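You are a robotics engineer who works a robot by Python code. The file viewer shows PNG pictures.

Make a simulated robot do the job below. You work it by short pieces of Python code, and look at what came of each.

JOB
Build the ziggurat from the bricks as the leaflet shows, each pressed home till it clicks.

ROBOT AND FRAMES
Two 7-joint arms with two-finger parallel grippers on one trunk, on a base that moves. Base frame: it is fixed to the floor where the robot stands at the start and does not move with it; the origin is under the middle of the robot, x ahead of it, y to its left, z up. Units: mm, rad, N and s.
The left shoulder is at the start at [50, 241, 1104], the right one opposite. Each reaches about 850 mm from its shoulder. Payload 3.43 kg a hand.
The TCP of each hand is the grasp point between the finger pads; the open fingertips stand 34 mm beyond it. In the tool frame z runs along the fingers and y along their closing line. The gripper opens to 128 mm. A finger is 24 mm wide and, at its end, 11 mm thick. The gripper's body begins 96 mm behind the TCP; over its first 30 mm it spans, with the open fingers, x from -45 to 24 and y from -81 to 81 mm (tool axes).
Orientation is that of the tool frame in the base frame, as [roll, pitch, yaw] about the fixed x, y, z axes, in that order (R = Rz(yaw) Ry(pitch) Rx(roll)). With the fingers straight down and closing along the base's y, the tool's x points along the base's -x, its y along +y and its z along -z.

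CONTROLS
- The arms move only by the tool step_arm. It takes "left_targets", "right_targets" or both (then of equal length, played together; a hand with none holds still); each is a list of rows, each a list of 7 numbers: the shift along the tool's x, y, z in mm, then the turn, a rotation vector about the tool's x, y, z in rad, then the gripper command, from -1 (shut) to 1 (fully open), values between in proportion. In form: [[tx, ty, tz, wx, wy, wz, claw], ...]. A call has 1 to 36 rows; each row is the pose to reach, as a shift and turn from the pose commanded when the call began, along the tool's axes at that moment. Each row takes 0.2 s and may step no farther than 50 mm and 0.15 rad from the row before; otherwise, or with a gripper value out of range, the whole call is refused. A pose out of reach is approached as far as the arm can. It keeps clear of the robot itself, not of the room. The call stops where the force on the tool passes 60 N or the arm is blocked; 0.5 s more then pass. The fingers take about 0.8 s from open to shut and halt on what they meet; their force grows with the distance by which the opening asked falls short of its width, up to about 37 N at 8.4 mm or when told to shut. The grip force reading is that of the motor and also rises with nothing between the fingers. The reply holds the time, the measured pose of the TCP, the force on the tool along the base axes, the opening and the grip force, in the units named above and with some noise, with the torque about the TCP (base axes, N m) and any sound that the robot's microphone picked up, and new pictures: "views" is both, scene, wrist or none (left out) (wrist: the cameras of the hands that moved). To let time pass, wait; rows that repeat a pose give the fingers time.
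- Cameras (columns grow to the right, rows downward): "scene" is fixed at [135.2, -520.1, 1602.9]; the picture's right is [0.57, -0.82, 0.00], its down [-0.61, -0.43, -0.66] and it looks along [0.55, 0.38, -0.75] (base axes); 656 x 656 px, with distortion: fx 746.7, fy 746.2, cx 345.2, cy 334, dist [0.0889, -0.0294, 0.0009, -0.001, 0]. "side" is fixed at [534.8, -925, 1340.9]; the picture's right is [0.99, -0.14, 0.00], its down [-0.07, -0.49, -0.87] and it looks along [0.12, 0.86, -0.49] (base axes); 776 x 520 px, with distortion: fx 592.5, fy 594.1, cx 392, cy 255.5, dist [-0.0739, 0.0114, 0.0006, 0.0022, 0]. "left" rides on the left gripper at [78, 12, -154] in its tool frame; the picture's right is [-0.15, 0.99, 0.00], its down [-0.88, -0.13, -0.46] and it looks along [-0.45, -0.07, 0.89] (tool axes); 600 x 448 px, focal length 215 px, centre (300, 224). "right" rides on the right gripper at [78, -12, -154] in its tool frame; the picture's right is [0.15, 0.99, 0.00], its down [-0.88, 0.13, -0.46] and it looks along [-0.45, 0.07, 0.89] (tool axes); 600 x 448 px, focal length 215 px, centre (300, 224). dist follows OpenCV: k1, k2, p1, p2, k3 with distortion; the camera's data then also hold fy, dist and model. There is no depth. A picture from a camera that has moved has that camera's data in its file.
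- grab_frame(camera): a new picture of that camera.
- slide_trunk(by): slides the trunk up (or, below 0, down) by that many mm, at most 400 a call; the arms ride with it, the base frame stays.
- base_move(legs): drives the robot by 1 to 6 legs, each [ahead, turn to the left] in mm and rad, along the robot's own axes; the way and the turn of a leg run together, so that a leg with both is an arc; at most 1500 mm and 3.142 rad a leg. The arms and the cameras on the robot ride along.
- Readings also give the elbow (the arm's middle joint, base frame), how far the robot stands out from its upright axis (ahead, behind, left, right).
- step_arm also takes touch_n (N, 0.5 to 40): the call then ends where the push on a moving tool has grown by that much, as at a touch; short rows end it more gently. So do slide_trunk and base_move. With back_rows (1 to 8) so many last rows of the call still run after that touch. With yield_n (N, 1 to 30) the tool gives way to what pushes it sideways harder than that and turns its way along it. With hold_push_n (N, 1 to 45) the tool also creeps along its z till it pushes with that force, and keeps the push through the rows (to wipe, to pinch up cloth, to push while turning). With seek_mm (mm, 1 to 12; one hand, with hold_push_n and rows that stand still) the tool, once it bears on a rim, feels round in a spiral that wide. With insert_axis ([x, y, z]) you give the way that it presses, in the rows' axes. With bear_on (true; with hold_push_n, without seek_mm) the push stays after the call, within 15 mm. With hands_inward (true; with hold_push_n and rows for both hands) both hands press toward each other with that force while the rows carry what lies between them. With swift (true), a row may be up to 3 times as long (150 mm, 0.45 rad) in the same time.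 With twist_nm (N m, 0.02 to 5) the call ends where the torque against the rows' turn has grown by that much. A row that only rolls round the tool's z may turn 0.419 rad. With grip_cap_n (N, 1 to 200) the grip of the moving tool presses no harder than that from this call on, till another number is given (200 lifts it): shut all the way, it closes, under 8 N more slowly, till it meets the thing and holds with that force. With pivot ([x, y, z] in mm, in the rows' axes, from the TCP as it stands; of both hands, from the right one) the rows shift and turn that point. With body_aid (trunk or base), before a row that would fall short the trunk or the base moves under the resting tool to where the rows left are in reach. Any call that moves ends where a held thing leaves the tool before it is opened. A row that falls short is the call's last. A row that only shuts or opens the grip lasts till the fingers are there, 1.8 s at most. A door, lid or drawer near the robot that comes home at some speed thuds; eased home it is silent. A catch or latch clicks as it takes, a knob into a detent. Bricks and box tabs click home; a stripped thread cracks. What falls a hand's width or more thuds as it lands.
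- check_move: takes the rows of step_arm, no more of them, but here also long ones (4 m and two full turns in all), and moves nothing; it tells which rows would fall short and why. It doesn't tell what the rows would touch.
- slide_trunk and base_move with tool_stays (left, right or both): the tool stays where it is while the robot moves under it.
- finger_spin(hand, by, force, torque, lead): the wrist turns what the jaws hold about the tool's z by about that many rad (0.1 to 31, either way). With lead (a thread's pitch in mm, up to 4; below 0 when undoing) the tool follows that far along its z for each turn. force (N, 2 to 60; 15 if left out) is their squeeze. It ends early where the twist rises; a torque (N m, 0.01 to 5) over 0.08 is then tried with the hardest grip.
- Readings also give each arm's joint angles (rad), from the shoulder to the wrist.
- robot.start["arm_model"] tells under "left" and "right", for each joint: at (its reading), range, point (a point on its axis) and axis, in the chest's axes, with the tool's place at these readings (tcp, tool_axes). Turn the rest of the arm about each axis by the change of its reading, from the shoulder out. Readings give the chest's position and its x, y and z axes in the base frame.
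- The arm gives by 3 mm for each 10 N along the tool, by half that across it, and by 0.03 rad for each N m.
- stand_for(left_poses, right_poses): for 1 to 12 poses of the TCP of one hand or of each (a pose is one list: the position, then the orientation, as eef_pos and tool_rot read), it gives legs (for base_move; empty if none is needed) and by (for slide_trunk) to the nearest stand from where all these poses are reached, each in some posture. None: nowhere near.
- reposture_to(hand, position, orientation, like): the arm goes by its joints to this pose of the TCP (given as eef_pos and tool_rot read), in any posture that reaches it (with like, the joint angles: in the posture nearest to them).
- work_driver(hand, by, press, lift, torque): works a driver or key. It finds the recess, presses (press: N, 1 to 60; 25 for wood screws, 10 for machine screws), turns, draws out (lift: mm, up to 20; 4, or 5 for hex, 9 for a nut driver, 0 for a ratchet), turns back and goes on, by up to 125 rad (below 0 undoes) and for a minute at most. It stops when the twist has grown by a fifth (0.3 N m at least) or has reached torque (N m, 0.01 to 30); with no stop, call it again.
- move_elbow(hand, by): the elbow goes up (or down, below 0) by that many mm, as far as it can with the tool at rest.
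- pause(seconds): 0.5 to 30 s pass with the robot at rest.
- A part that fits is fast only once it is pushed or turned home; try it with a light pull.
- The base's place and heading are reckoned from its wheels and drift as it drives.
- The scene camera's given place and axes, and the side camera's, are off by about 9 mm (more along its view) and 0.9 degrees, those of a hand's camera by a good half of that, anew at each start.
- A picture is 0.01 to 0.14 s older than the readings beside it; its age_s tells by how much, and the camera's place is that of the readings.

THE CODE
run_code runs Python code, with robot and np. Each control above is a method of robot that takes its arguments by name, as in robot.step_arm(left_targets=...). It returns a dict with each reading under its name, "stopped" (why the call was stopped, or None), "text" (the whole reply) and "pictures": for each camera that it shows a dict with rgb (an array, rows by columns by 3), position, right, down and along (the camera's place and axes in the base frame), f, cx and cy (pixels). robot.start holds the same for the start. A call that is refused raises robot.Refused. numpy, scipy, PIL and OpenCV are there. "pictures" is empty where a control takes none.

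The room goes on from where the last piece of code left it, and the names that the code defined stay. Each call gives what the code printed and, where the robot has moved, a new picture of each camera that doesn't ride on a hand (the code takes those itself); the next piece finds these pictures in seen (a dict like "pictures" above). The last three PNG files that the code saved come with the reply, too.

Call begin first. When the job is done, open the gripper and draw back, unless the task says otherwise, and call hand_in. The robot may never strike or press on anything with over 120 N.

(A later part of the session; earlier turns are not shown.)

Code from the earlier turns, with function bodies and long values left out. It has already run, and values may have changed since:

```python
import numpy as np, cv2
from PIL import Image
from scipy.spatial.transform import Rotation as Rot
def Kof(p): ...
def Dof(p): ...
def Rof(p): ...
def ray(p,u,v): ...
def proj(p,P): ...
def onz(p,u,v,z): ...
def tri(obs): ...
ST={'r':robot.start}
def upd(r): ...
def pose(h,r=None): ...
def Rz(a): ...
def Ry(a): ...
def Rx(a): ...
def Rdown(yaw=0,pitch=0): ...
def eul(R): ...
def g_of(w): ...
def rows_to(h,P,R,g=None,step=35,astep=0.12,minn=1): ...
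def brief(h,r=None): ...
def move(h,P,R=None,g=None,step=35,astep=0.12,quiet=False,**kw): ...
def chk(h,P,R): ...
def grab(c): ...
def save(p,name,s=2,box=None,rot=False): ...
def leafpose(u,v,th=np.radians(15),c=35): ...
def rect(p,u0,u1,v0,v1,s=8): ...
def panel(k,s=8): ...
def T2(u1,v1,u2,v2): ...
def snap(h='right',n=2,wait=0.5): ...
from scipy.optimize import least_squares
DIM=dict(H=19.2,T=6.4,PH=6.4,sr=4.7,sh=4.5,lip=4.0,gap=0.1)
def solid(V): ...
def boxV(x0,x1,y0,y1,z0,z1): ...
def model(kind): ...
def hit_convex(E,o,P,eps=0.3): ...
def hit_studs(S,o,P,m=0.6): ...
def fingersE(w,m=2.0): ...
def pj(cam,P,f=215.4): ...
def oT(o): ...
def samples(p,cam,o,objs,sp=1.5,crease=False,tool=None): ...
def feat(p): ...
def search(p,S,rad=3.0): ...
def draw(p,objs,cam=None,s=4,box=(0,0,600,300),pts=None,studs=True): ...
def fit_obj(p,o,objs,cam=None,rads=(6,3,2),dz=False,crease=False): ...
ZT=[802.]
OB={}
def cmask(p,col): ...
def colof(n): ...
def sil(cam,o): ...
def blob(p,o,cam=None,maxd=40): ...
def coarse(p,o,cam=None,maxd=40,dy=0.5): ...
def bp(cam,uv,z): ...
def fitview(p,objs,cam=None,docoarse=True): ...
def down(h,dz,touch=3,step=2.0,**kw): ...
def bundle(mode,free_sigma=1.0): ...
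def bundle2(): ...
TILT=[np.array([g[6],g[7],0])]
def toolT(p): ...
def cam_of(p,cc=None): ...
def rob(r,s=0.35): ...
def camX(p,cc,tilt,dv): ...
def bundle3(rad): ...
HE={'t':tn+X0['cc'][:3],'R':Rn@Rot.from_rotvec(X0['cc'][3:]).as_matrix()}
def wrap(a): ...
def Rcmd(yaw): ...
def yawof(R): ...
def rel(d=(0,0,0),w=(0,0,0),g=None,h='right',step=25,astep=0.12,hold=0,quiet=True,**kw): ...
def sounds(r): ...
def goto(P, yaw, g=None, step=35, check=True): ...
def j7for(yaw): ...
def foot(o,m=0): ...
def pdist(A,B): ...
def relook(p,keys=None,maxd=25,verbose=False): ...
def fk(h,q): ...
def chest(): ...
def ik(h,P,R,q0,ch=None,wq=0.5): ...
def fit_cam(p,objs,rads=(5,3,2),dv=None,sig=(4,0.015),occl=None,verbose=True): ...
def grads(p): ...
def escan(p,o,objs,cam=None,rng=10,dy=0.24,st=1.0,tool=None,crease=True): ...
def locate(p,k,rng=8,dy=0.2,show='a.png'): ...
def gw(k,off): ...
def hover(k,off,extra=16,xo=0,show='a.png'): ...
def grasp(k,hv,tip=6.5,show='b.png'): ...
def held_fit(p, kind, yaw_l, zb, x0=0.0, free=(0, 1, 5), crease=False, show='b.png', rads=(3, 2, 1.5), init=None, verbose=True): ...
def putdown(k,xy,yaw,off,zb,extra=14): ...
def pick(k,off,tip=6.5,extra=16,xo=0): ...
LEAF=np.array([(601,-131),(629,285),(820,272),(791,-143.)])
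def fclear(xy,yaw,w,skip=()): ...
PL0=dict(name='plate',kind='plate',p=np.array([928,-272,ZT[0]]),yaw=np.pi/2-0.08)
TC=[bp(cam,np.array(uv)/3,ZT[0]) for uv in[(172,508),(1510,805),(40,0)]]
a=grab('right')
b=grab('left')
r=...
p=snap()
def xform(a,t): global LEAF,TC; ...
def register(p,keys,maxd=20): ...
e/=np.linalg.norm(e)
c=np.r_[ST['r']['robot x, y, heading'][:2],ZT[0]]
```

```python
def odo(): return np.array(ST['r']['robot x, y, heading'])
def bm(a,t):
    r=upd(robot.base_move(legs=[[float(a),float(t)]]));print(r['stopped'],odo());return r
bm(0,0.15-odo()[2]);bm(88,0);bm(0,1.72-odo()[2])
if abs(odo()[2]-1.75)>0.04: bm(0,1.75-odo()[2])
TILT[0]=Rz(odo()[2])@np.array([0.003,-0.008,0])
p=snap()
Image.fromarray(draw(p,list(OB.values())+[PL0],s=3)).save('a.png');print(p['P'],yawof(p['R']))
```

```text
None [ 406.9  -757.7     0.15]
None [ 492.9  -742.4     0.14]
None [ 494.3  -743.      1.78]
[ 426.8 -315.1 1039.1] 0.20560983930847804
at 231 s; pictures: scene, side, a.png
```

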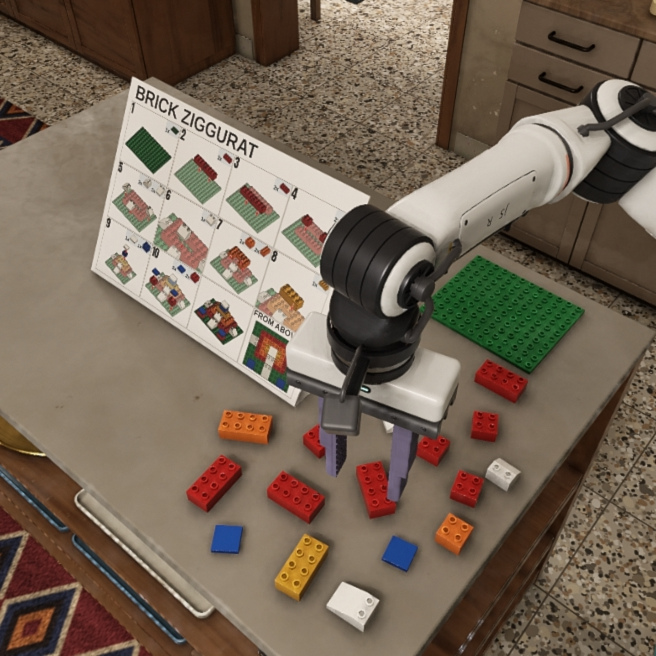

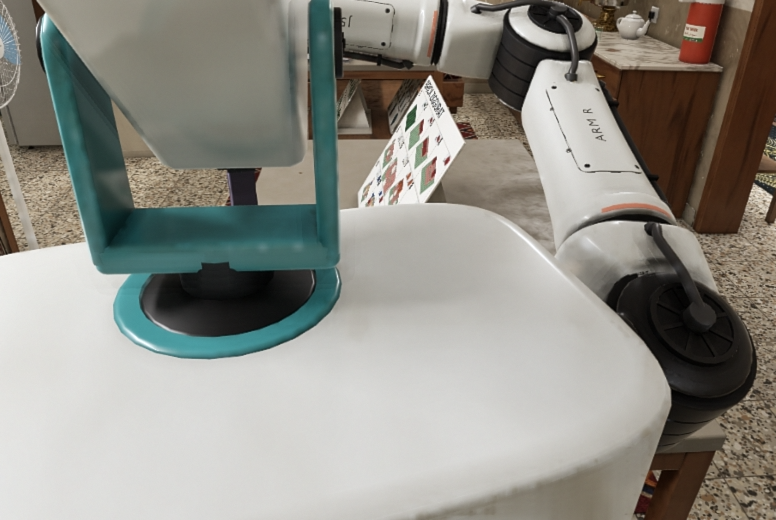

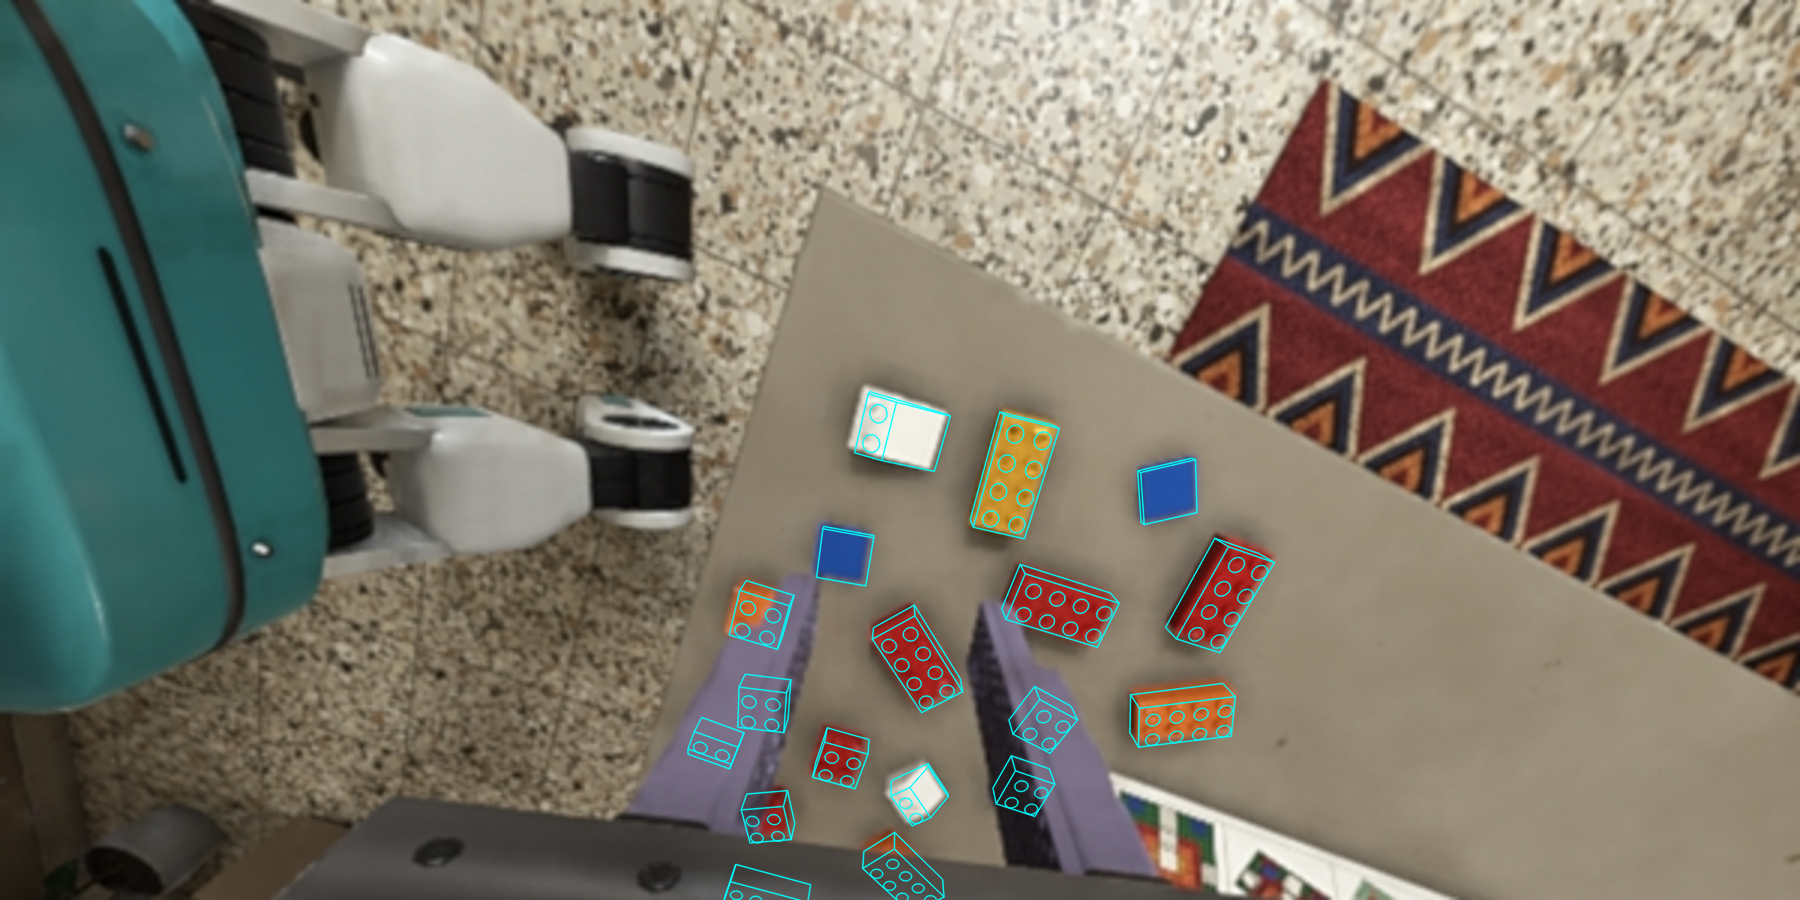

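```python
bm(42,0)
p=snap();register(p,['Tba','Tbb','Y4','R4a','R4b','O4a','R2a','R4c'],maxd=12)
print('knee',bp(cam_of(p),np.array([692,520])/3,480),TC)
goto([650,-350,1000],0.8,g=g_of(100))
goto([PL0['p'][0],PL0['p'][1]-10,920],1.53)
p=snap();PC=[p];print(p['joints'],ST['r']['right_elbow'],ST['r']['trunk travel left (down, up)'])
Image.fromarray(draw(p,list(OB.values())+[PL0],s=3)).save('a.png')
save(p,'b.png',6,box=(150,40,450,280))
```

```text
None [ 482.8  -701.9     1.77]
reg 5 0.0015 [-0.4  -2.62] [1.55 1.35 1.18 0.9  1.02]
knee [ 589.92 -452.7   480.  ] [array([ 307.48, -405.34,  799.3 ]), array([1005.41, -432.49,  799.3 ]), array([ 315.36, -231.73,  799.3 ])]
[1.655, 1.559, -1.517, 1.808, -1.541, 1.716, -2.641] [1003.0, -518.1, 1112.5] [-278.0, 123.0]
at 238 s; pictures: scene, side, a.png, b.png
```

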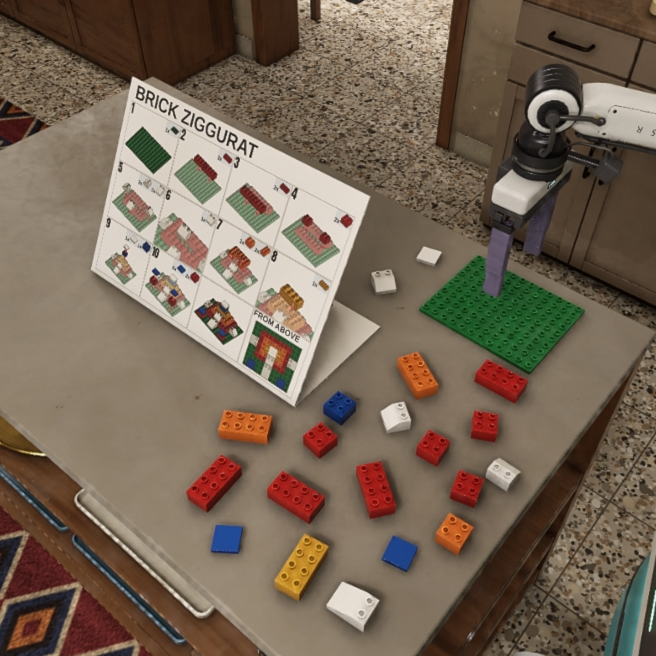

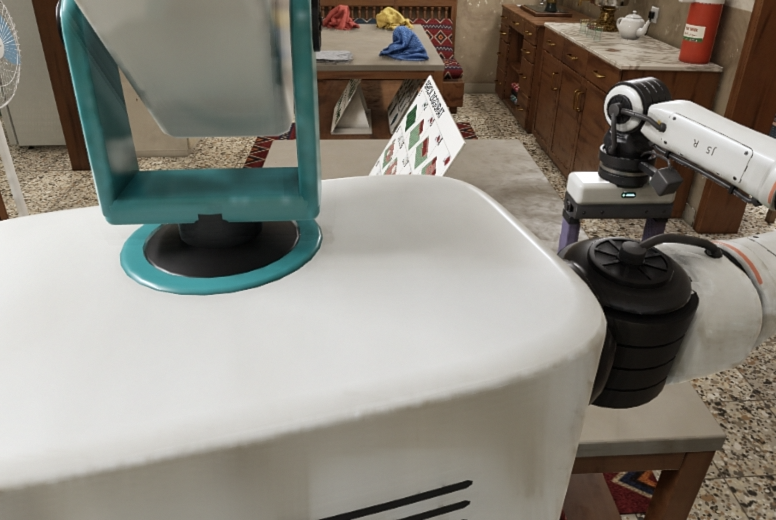

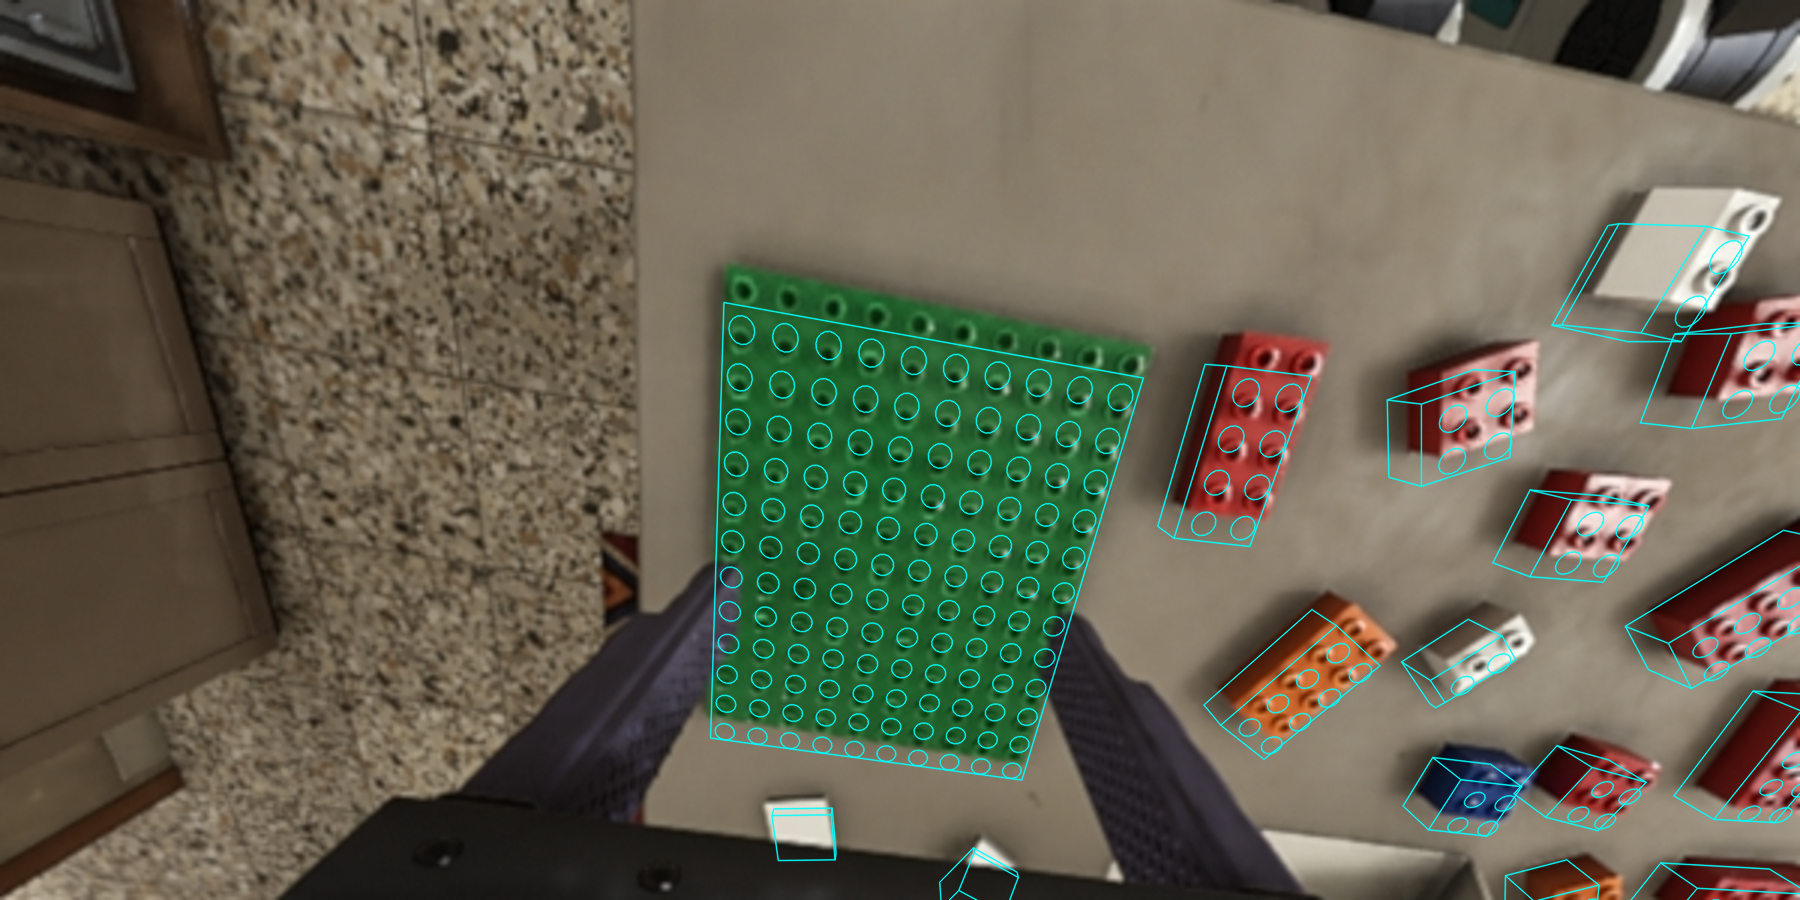

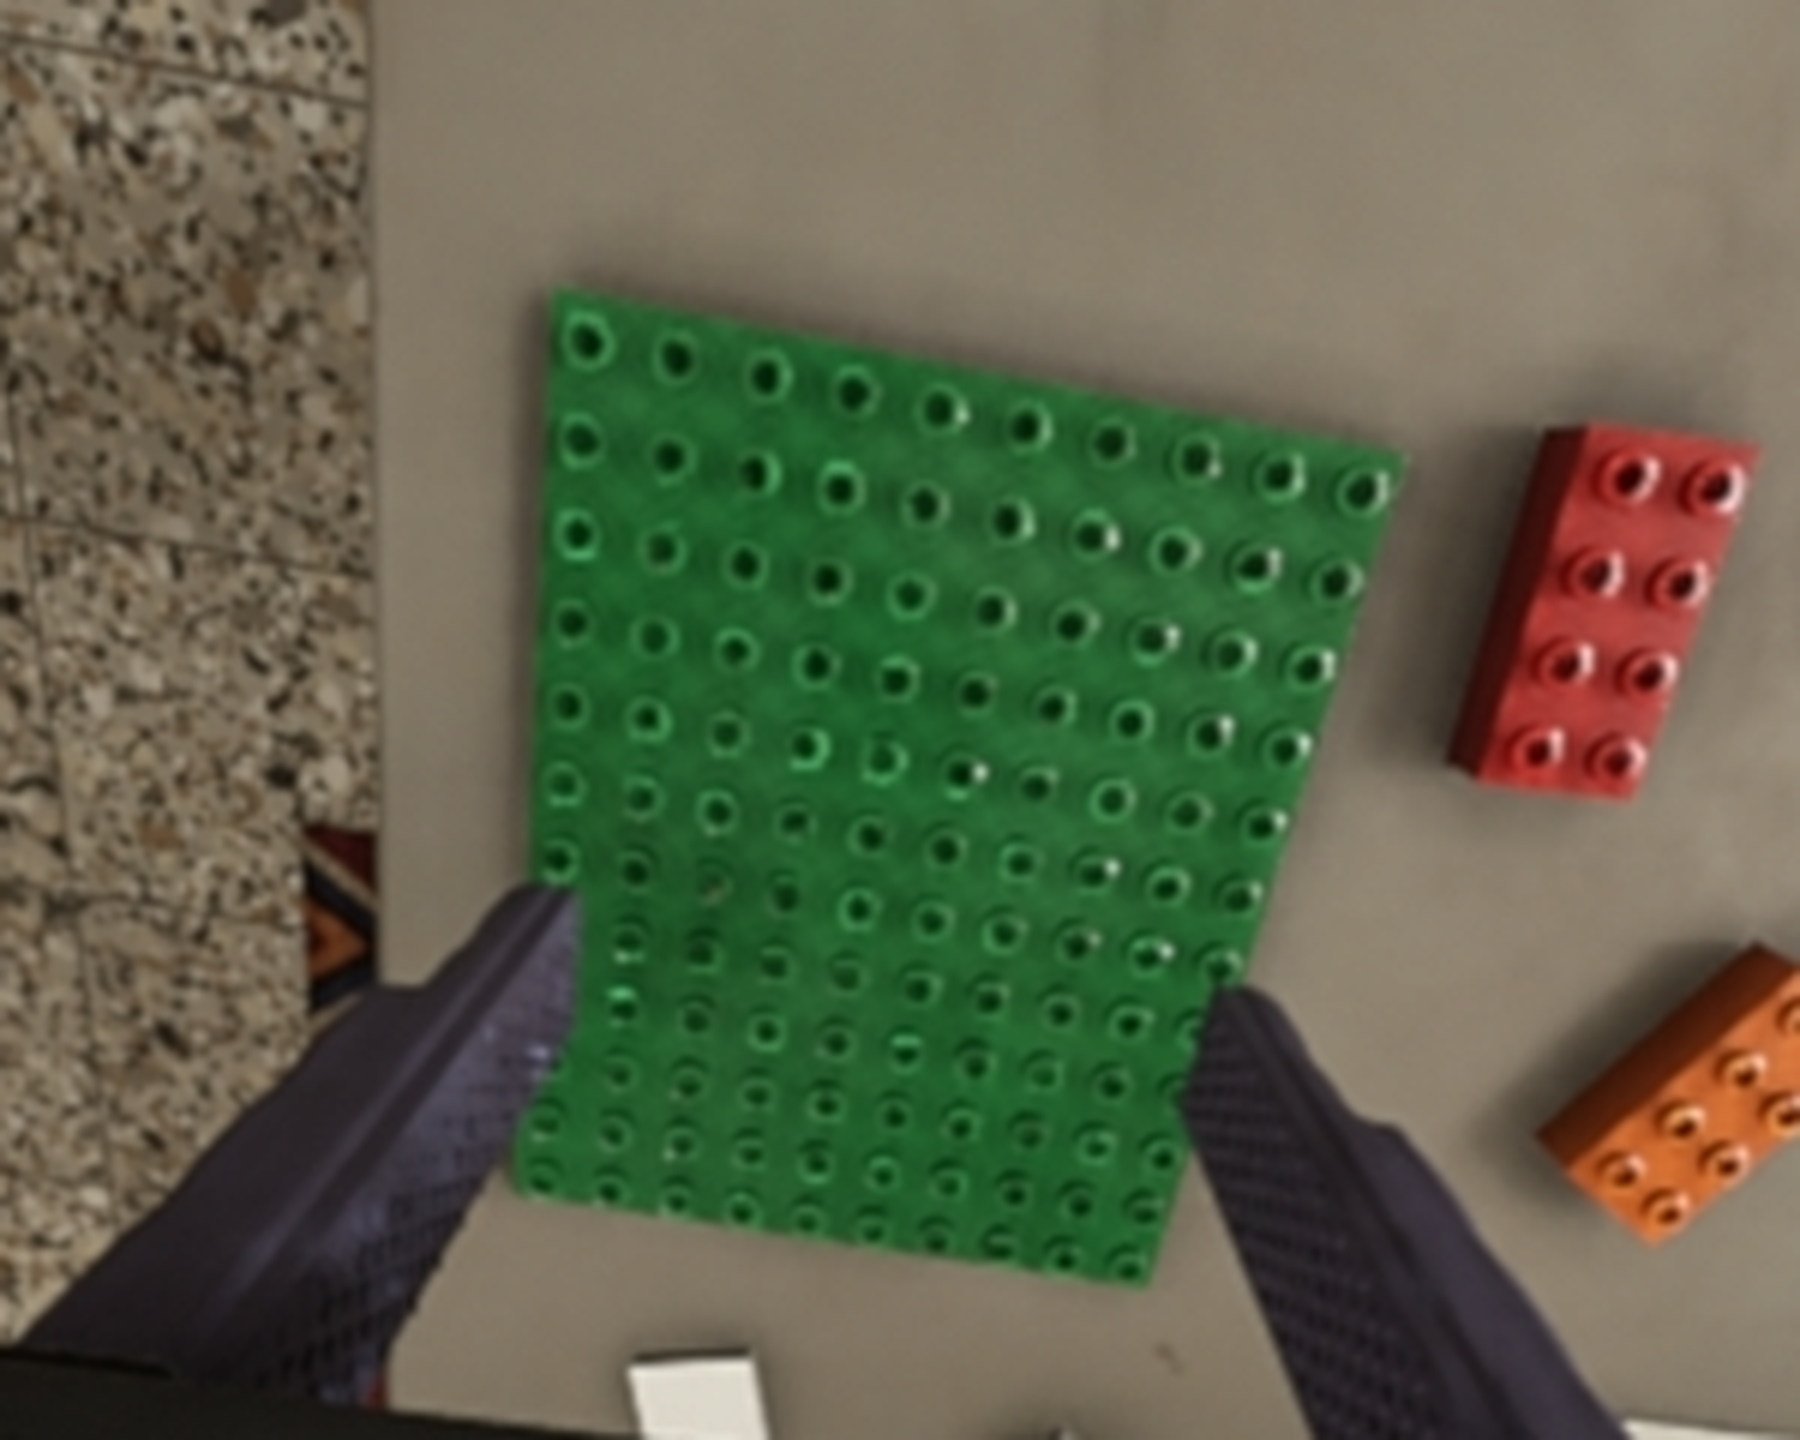

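```python
print(odo())
xform(0,np.array([-1,-11.]))
PL0['yaw']=wrap(PL0['yaw']-np.pi)
c=PL0['p']
for yaw,dx,dy,z in[(1.53,0,20,880),(-0.04,20,0,880),(-1.61,0,-20,880),(-3.18,-20,0,880),(-3.18,-10,0,930)]:
    goto([c[0]+dx,c[1]+dy,z],yaw);p=snap();PC.append(p);print(p['joints'],ST['r']['right_elbow'],odo())
Image.fromarray(np.vstack([np.hstack([draw(p,list(OB.values())+[PL0],s=2,studs=False,box=(60,0,540,290)) for p in PC[i:i+2]]) for i in(0,2,4)])).save('a.png')
```

```text
[ 482.8  -701.6     1.77]
[1.581, 1.491, -1.559, 1.723, -1.567, 1.607, -2.66] [999.4, -499.8, 1110.0] [ 482.8  -701.6     1.77]
[1.497, 1.587, -1.482, 1.777, -1.566, 1.595, -1.133] [1010.2, -526.7, 1111.1] [ 482.8  -701.6     1.77]
[1.421, 1.618, -1.398, 1.888, -1.56, 1.597, 0.518] [1012.0, -536.7, 1112.0] [ 482.8  -701.6     1.77]
[1.347, 1.524, -1.325, 1.848, -1.567, 1.609, 2.136] [1005.3, -509.9, 1107.2] [ 482.8  -701.6     1.77]
[1.422, 1.531, -1.229, 1.819, -1.529, 1.765, 2.114] [1004.5, -512.7, 1109.1] [ 482.8  -701.6     1.77]
at 251 s; pictures: scene, side, a.png
```

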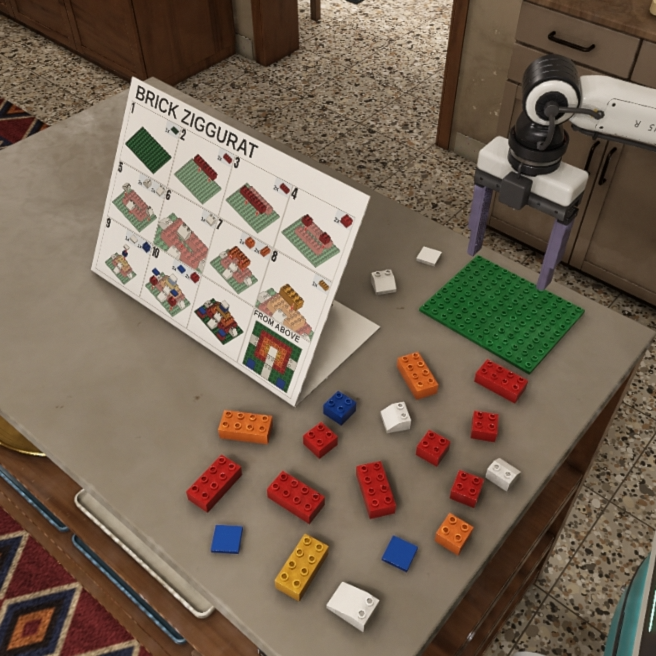

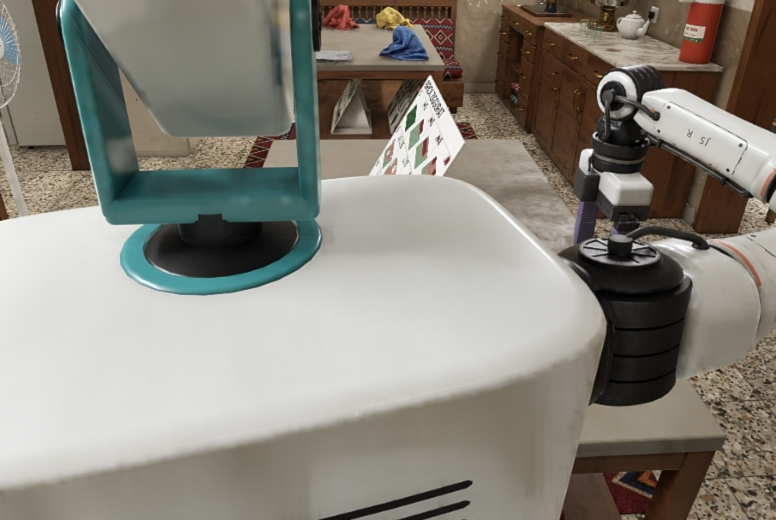

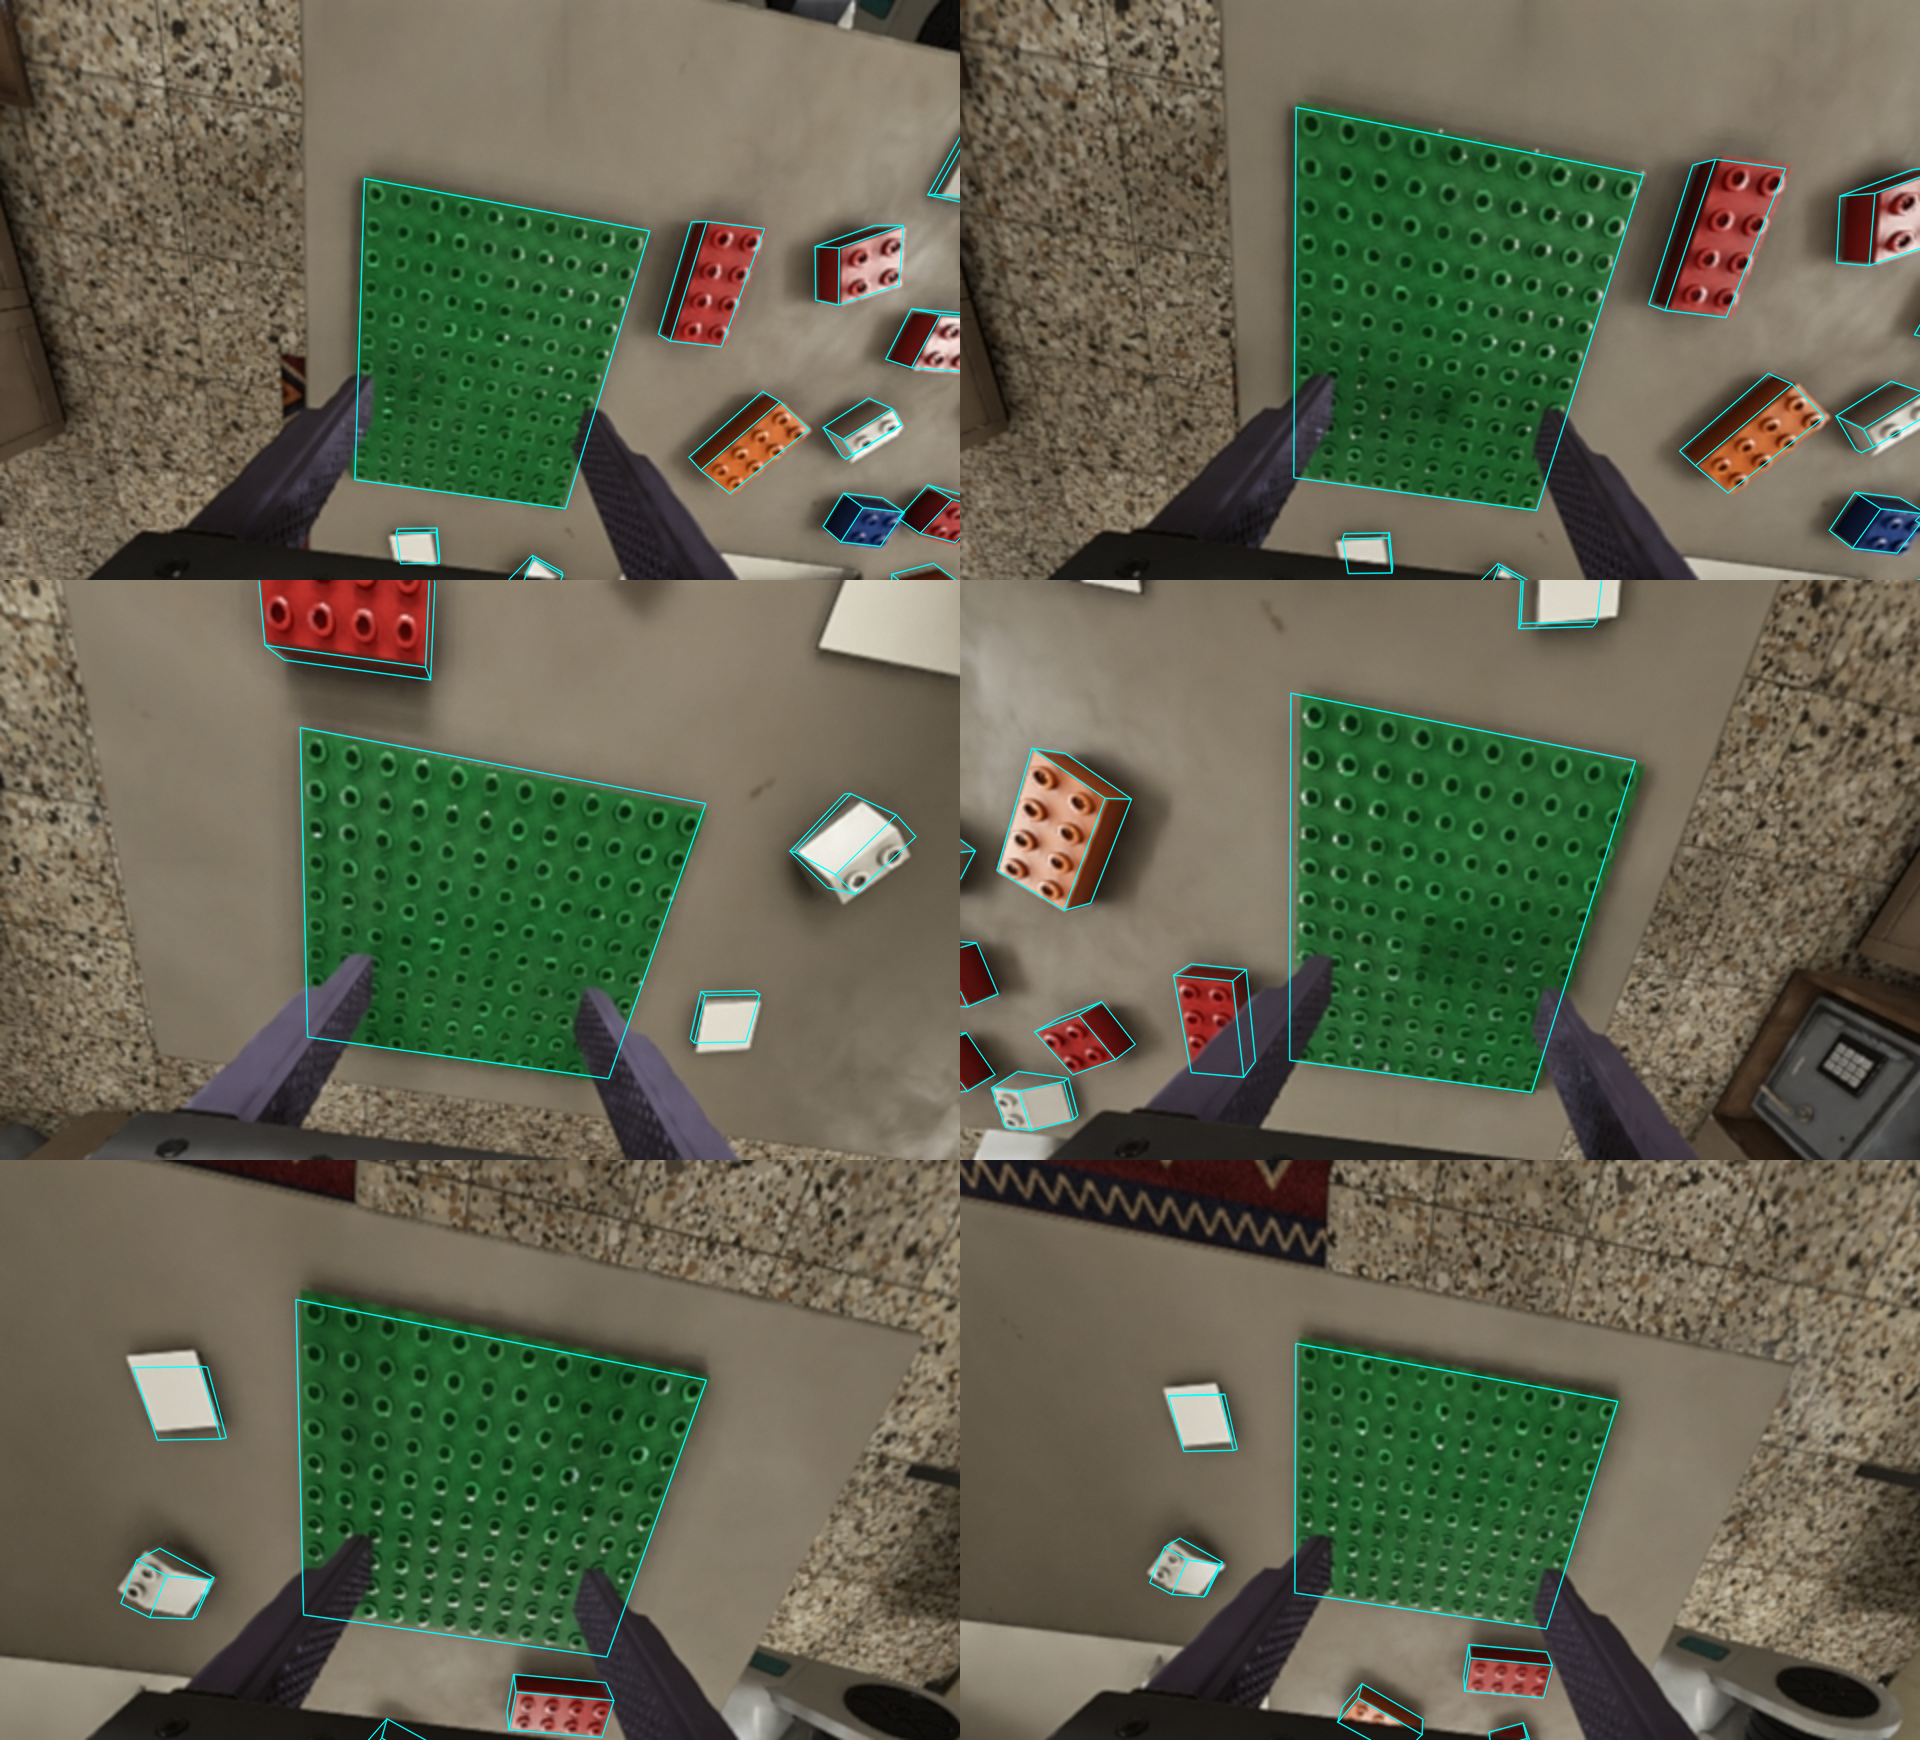

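```python
src8=r'''
from scipy.signal import fftconvolve
_g=np.arange(-9,9.01,0.5);GXX,GYY=np.meshgrid(_g,_g)
_t=np.arange(-5,5.01,0.5);_r=np.hypot(*np.meshgrid(_t,_t))
_in=1/(1+np.exp((_r-2.6)/0.4));_ring=np.exp(-0.5*((_r-3.9)/0.6)**2)
TPL=_ring/_ring.sum()-_in/_in.sum()
def stud_obs(p,cam,tool,o,occl,rng=3.0,hz=0.0):
    m=model(o['kind']);t,R=oT(o)
    if len(m['studs'])==0: return None
    PL=m['studs']+[0,0,DIM['sh']+hz];P=PL@R.T+t
    if ((P-cam[0])@cam[1][:,2]).min()<20: return None
    ok=np.ones(len(P),bool);TP,TR=tool;FE=fingersE(p['w'],1.0)
    for off in[(0,0),(6,0),(-6,0),(0,6),(0,-6)]:
        Q=(PL+[*off,0])@R.T+t;uv=pj(cam,Q)
        ok&=(uv[:,0]>3)&(uv[:,0]<596)&(uv[:,1]>3)&(uv[:,1]<258+(uv[:,0]-110)*0.09)
        for E in FE: ok&=~hit_convex(E,TR.T@(cam[0]-TP),(Q-TP)@TR,eps=0)
        for q in occl:
            if q is o or q['kind']=='plate':continue
            tq,Rq=oT(q)
            if np.linalg.norm(tq-t)>220: continue
            mq=model(q['kind']);cq=Rq.T@(cam[0]-tq);Pq=(Q-tq)@Rq
            ok&=~hit_convex(mq['E'],cq,Pq,eps=0)&~hit_studs(mq['studs'],cq,Pq)
    if 'lum' not in p: p['lum']=np.log(p['rgb'].max(2).astype('f')+8)
    A=[];U=[];Sx=[];n=int(rng/0.5)
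    for i in np.where(ok)[0]:
        G=(PL[i]+np.stack([GXX,GYY,0*GXX],-1))@R.T+t;uv=pj(cam,G).astype('f')
        pa=cv2.remap(p['lum'],uv[...,0],uv[...,1],cv2.INTER_CUBIC)
        pa=np.minimum(pa,np.percentile(pa,80)+0.05)
        C=cv2.filter2D(pa,-1,TPL);c0=len(_g)//2;W=C[c0-n:c0+n+1,c0-n:c0+n+1]
        a,b=np.unravel_index(W.argmax(),W.shape)
        if a in(0,2*n) or b in(0,2*n) or W[a,b]<0.06: continue
        fy=0.5*(W[a-1,b]-W[a+1,b])/(W[a-1,b]-2*W[a,b]+W[a+1,b]);fx=0.5*(W[a,b-1]-W[a,b+1])/(W[a,b-1]-2*W[a,b]+W[a,b+1])
        d=np.array([(b-n+fx)*0.5,(a-n+fy)*0.5,0]);A.append(PL[i]);U.append(pj(cam,(PL[i]+d)@R.T+t));Sx.append(W[a,b])
    if not A: return None
    return dict(PL=np.array(A),uv=np.array(U),s=np.array(Sx))
def loc_plate(p,objs,occl,dv=None,steps=((6,4),(3,3),(2,2),(1.5,2)),verbose=True,held=None,ws=1.5,we=1.0):
    dv=np.zeros(6) if dv is None else dv.copy();P0,R0=toolT(p)
    def cm(dv):
        R=Rot.from_rotvec(dv[3:]).as_matrix()@R0;P=P0+dv[:3];return (P+R@HE['t'],R@HE['R']),(P,R)
    for rad,rng in steps:
        cam,tool=cm(dv);W=[];U=[];N=[];SW=[np.zeros((0,3))];SU=[np.zeros((0,2))]
        oc=list(occl)+([held(tool)] if held else [])
        for o in objs:
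            t,R=oT(o);S=samples(p,cam,o,oc,tool=tool,sp=2.5)
            if S is not None and (o['kind']=='plate' or rad<=2):
                M=search(p,S,rad);W.append(M['PL']@R.T+t);U.append(M['uv']);N.append(M['n'])
            M=stud_obs(p,cam,tool,o,oc,rng,HZ[0])
            if M is not None: SW.append(M['PL']@R.T+t);SU.append(M['uv'])
        W,U,N,SW,SU=map(np.vstack,(W,U,N,SW,SU))
        def parts(x):
            c=cm(x)[0];return ((pj(c,W)-U)*N).sum(1)+EB[0],(pj(c,SW)-SU)
        def f(x):
            a,b=parts(x);return np.r_[we*rob(a,0.2*rad),ws*rob(b.ravel(),0.25*rad),x[:3]/4*0.5,x[3:]/0.012*0.5]
        r=least_squares(f,dv,x_scale=[1,1,1,.005,.005,.005]);dv=r.x
    a,b=parts(dv);q=dict(ne=len(a),me=np.median(np.abs(a)),be=np.median(a),ns=len(b),ms=np.median(np.abs(b)) if len(b) else 9,U=U,SU=SU,b=b,a=a,SW=SW,W=W)
    if verbose: print('  loc dv',dv[:3],dv[3:]*1000,'edges',q['ne'],round(q['me'],2),round(q['be'],2),'studs',q['ns'],round(q['ms'],2),np.median(b,0) if len(b) else '')
    return dv,cm(dv),q
HZ=[0.0];EB=[-0.1]
'''
exec(src8)
for we,ws in((1,1.5),(0.02,1.5),(1,0.02)):
    print(we,ws)
    for p in PC: dv,(cam,tool),q=loc_plate(p,[PL0],list(OB.values()),we=we,ws=ws)
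p=PC[2];dv,(cam,tool),q=loc_plate(p,[PL0],list(OB.values()))
Image.fromarray(draw(p,[PL0],cam=cam,s=7,box=(190,60,430,270),pts=np.vstack([q['U'],q['SU']]))).save('a.png')
```

```text
1 1.5
  loc dv [-1.86  1.75 -1.35] [-9.62 -5.02 11.08] edges 202 0.26 0.23 studs 111 0.09 [-0.03 -0.04]
  loc dv [-1.12  2.13 -1.75] [-9.55 -3.03 11.27] edges 205 0.21 0.17 studs 105 0.08 [-0.01 -0.02]
  loc dv [-1.49  0.87 -1.24] [-8.16 -3.11 12.31] edges 204 0.32 0.29 studs 100 0.11 [-0.01  0.03]
  loc dv [-3.17  0.83 -1.48] [-6.11  2.4  11.08] edges 198 0.27 0.22 studs 106 0.1 [-0.    0.01]
  loc dv [-3.04  0.95 -0.18] [-4.05  1.29 11.6 ] edges 206 0.18 0.08 studs 98 0.07 [ 0.02 -0.03]
  loc dv [-2.56  1.21 -1.56] [-1.67 -0.02 10.92] edges 218 0.18 0.08 studs 107 0.08 [ 0.03 -0.02]
0.02 1.5
  loc dv [-2.02  2.08 -1.68] [-12.04  -6.5   11.11] edges 200 0.31 0.3 studs 111 0.07 [-0. -0.]
  loc dv [-1.25  2.23 -2.07] [-10.23  -4.77  11.37] edges 204 0.32 0.29 studs 105 0.07 [ 0.01 -0.  ]
  loc dv [-1.57  0.89 -1.65] [-8.22 -5.95 12.22] edges 200 0.49 0.49 studs 100 0.07 [ 0.01 -0.01]
  loc dv [-3.4   0.79 -1.92] [-6.96 -1.13 11.14] edges 198 0.41 0.39 studs 106 0.08 [-0.   -0.01]
  loc dv [-3.04  1.09 -0.41] [-6.2   1.44 11.73] edges 206 0.23 0.16 studs 98 0.06 [0. 0.]
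  loc dv [-2.54  1.46 -1.87] [-3.81  0.39 11.16] edges 218 0.2 0.14 studs 107 0.08 [ 0.   -0.01]
1 0.02
  loc dv [-1.74  1.55 -0.22] [-8.07 -2.67  9.62] edges 204 0.15 -0.01 studs 110 0.22 [-0.14 -0.3 ]
  loc dv [-1.25  2.43 -1.01] [-12.25  -2.46   9.96] edges 204 0.13 -0.0 studs 105 0.26 [-0.15 -0.3 ]
  loc dv [-2.47  0.71 -0.48] [-7.03 -8.5  11.32] edges 204 0.12 0.0 studs 99 0.3 [-0.06  0.48]
  loc dv [-3.84  1.04 -0.74] [-7.64 -2.13 11.83] edges 198 0.13 -0.0 studs 106 0.25 [ 0.28 -0.02]
  loc dv [-3.4   0.43  0.14] [ 0.75 -2.46 11.97] edges 208 0.13 -0.0 studs 98 0.2 [-0.14 -0.21]
  loc dv [-2.97  0.67 -1.02] [ 1.71 -2.88 10.75] edges 219 0.13 -0.01 studs 107 0.18 [-0.05 -0.17]
  loc dv [-1.49  0.87 -1.24] [-8.16 -3.11 12.31] edges 204 0.32 0.29 studs 100 0.11 [-0.01  0.03]
at 251 s; pictures: a.png
```

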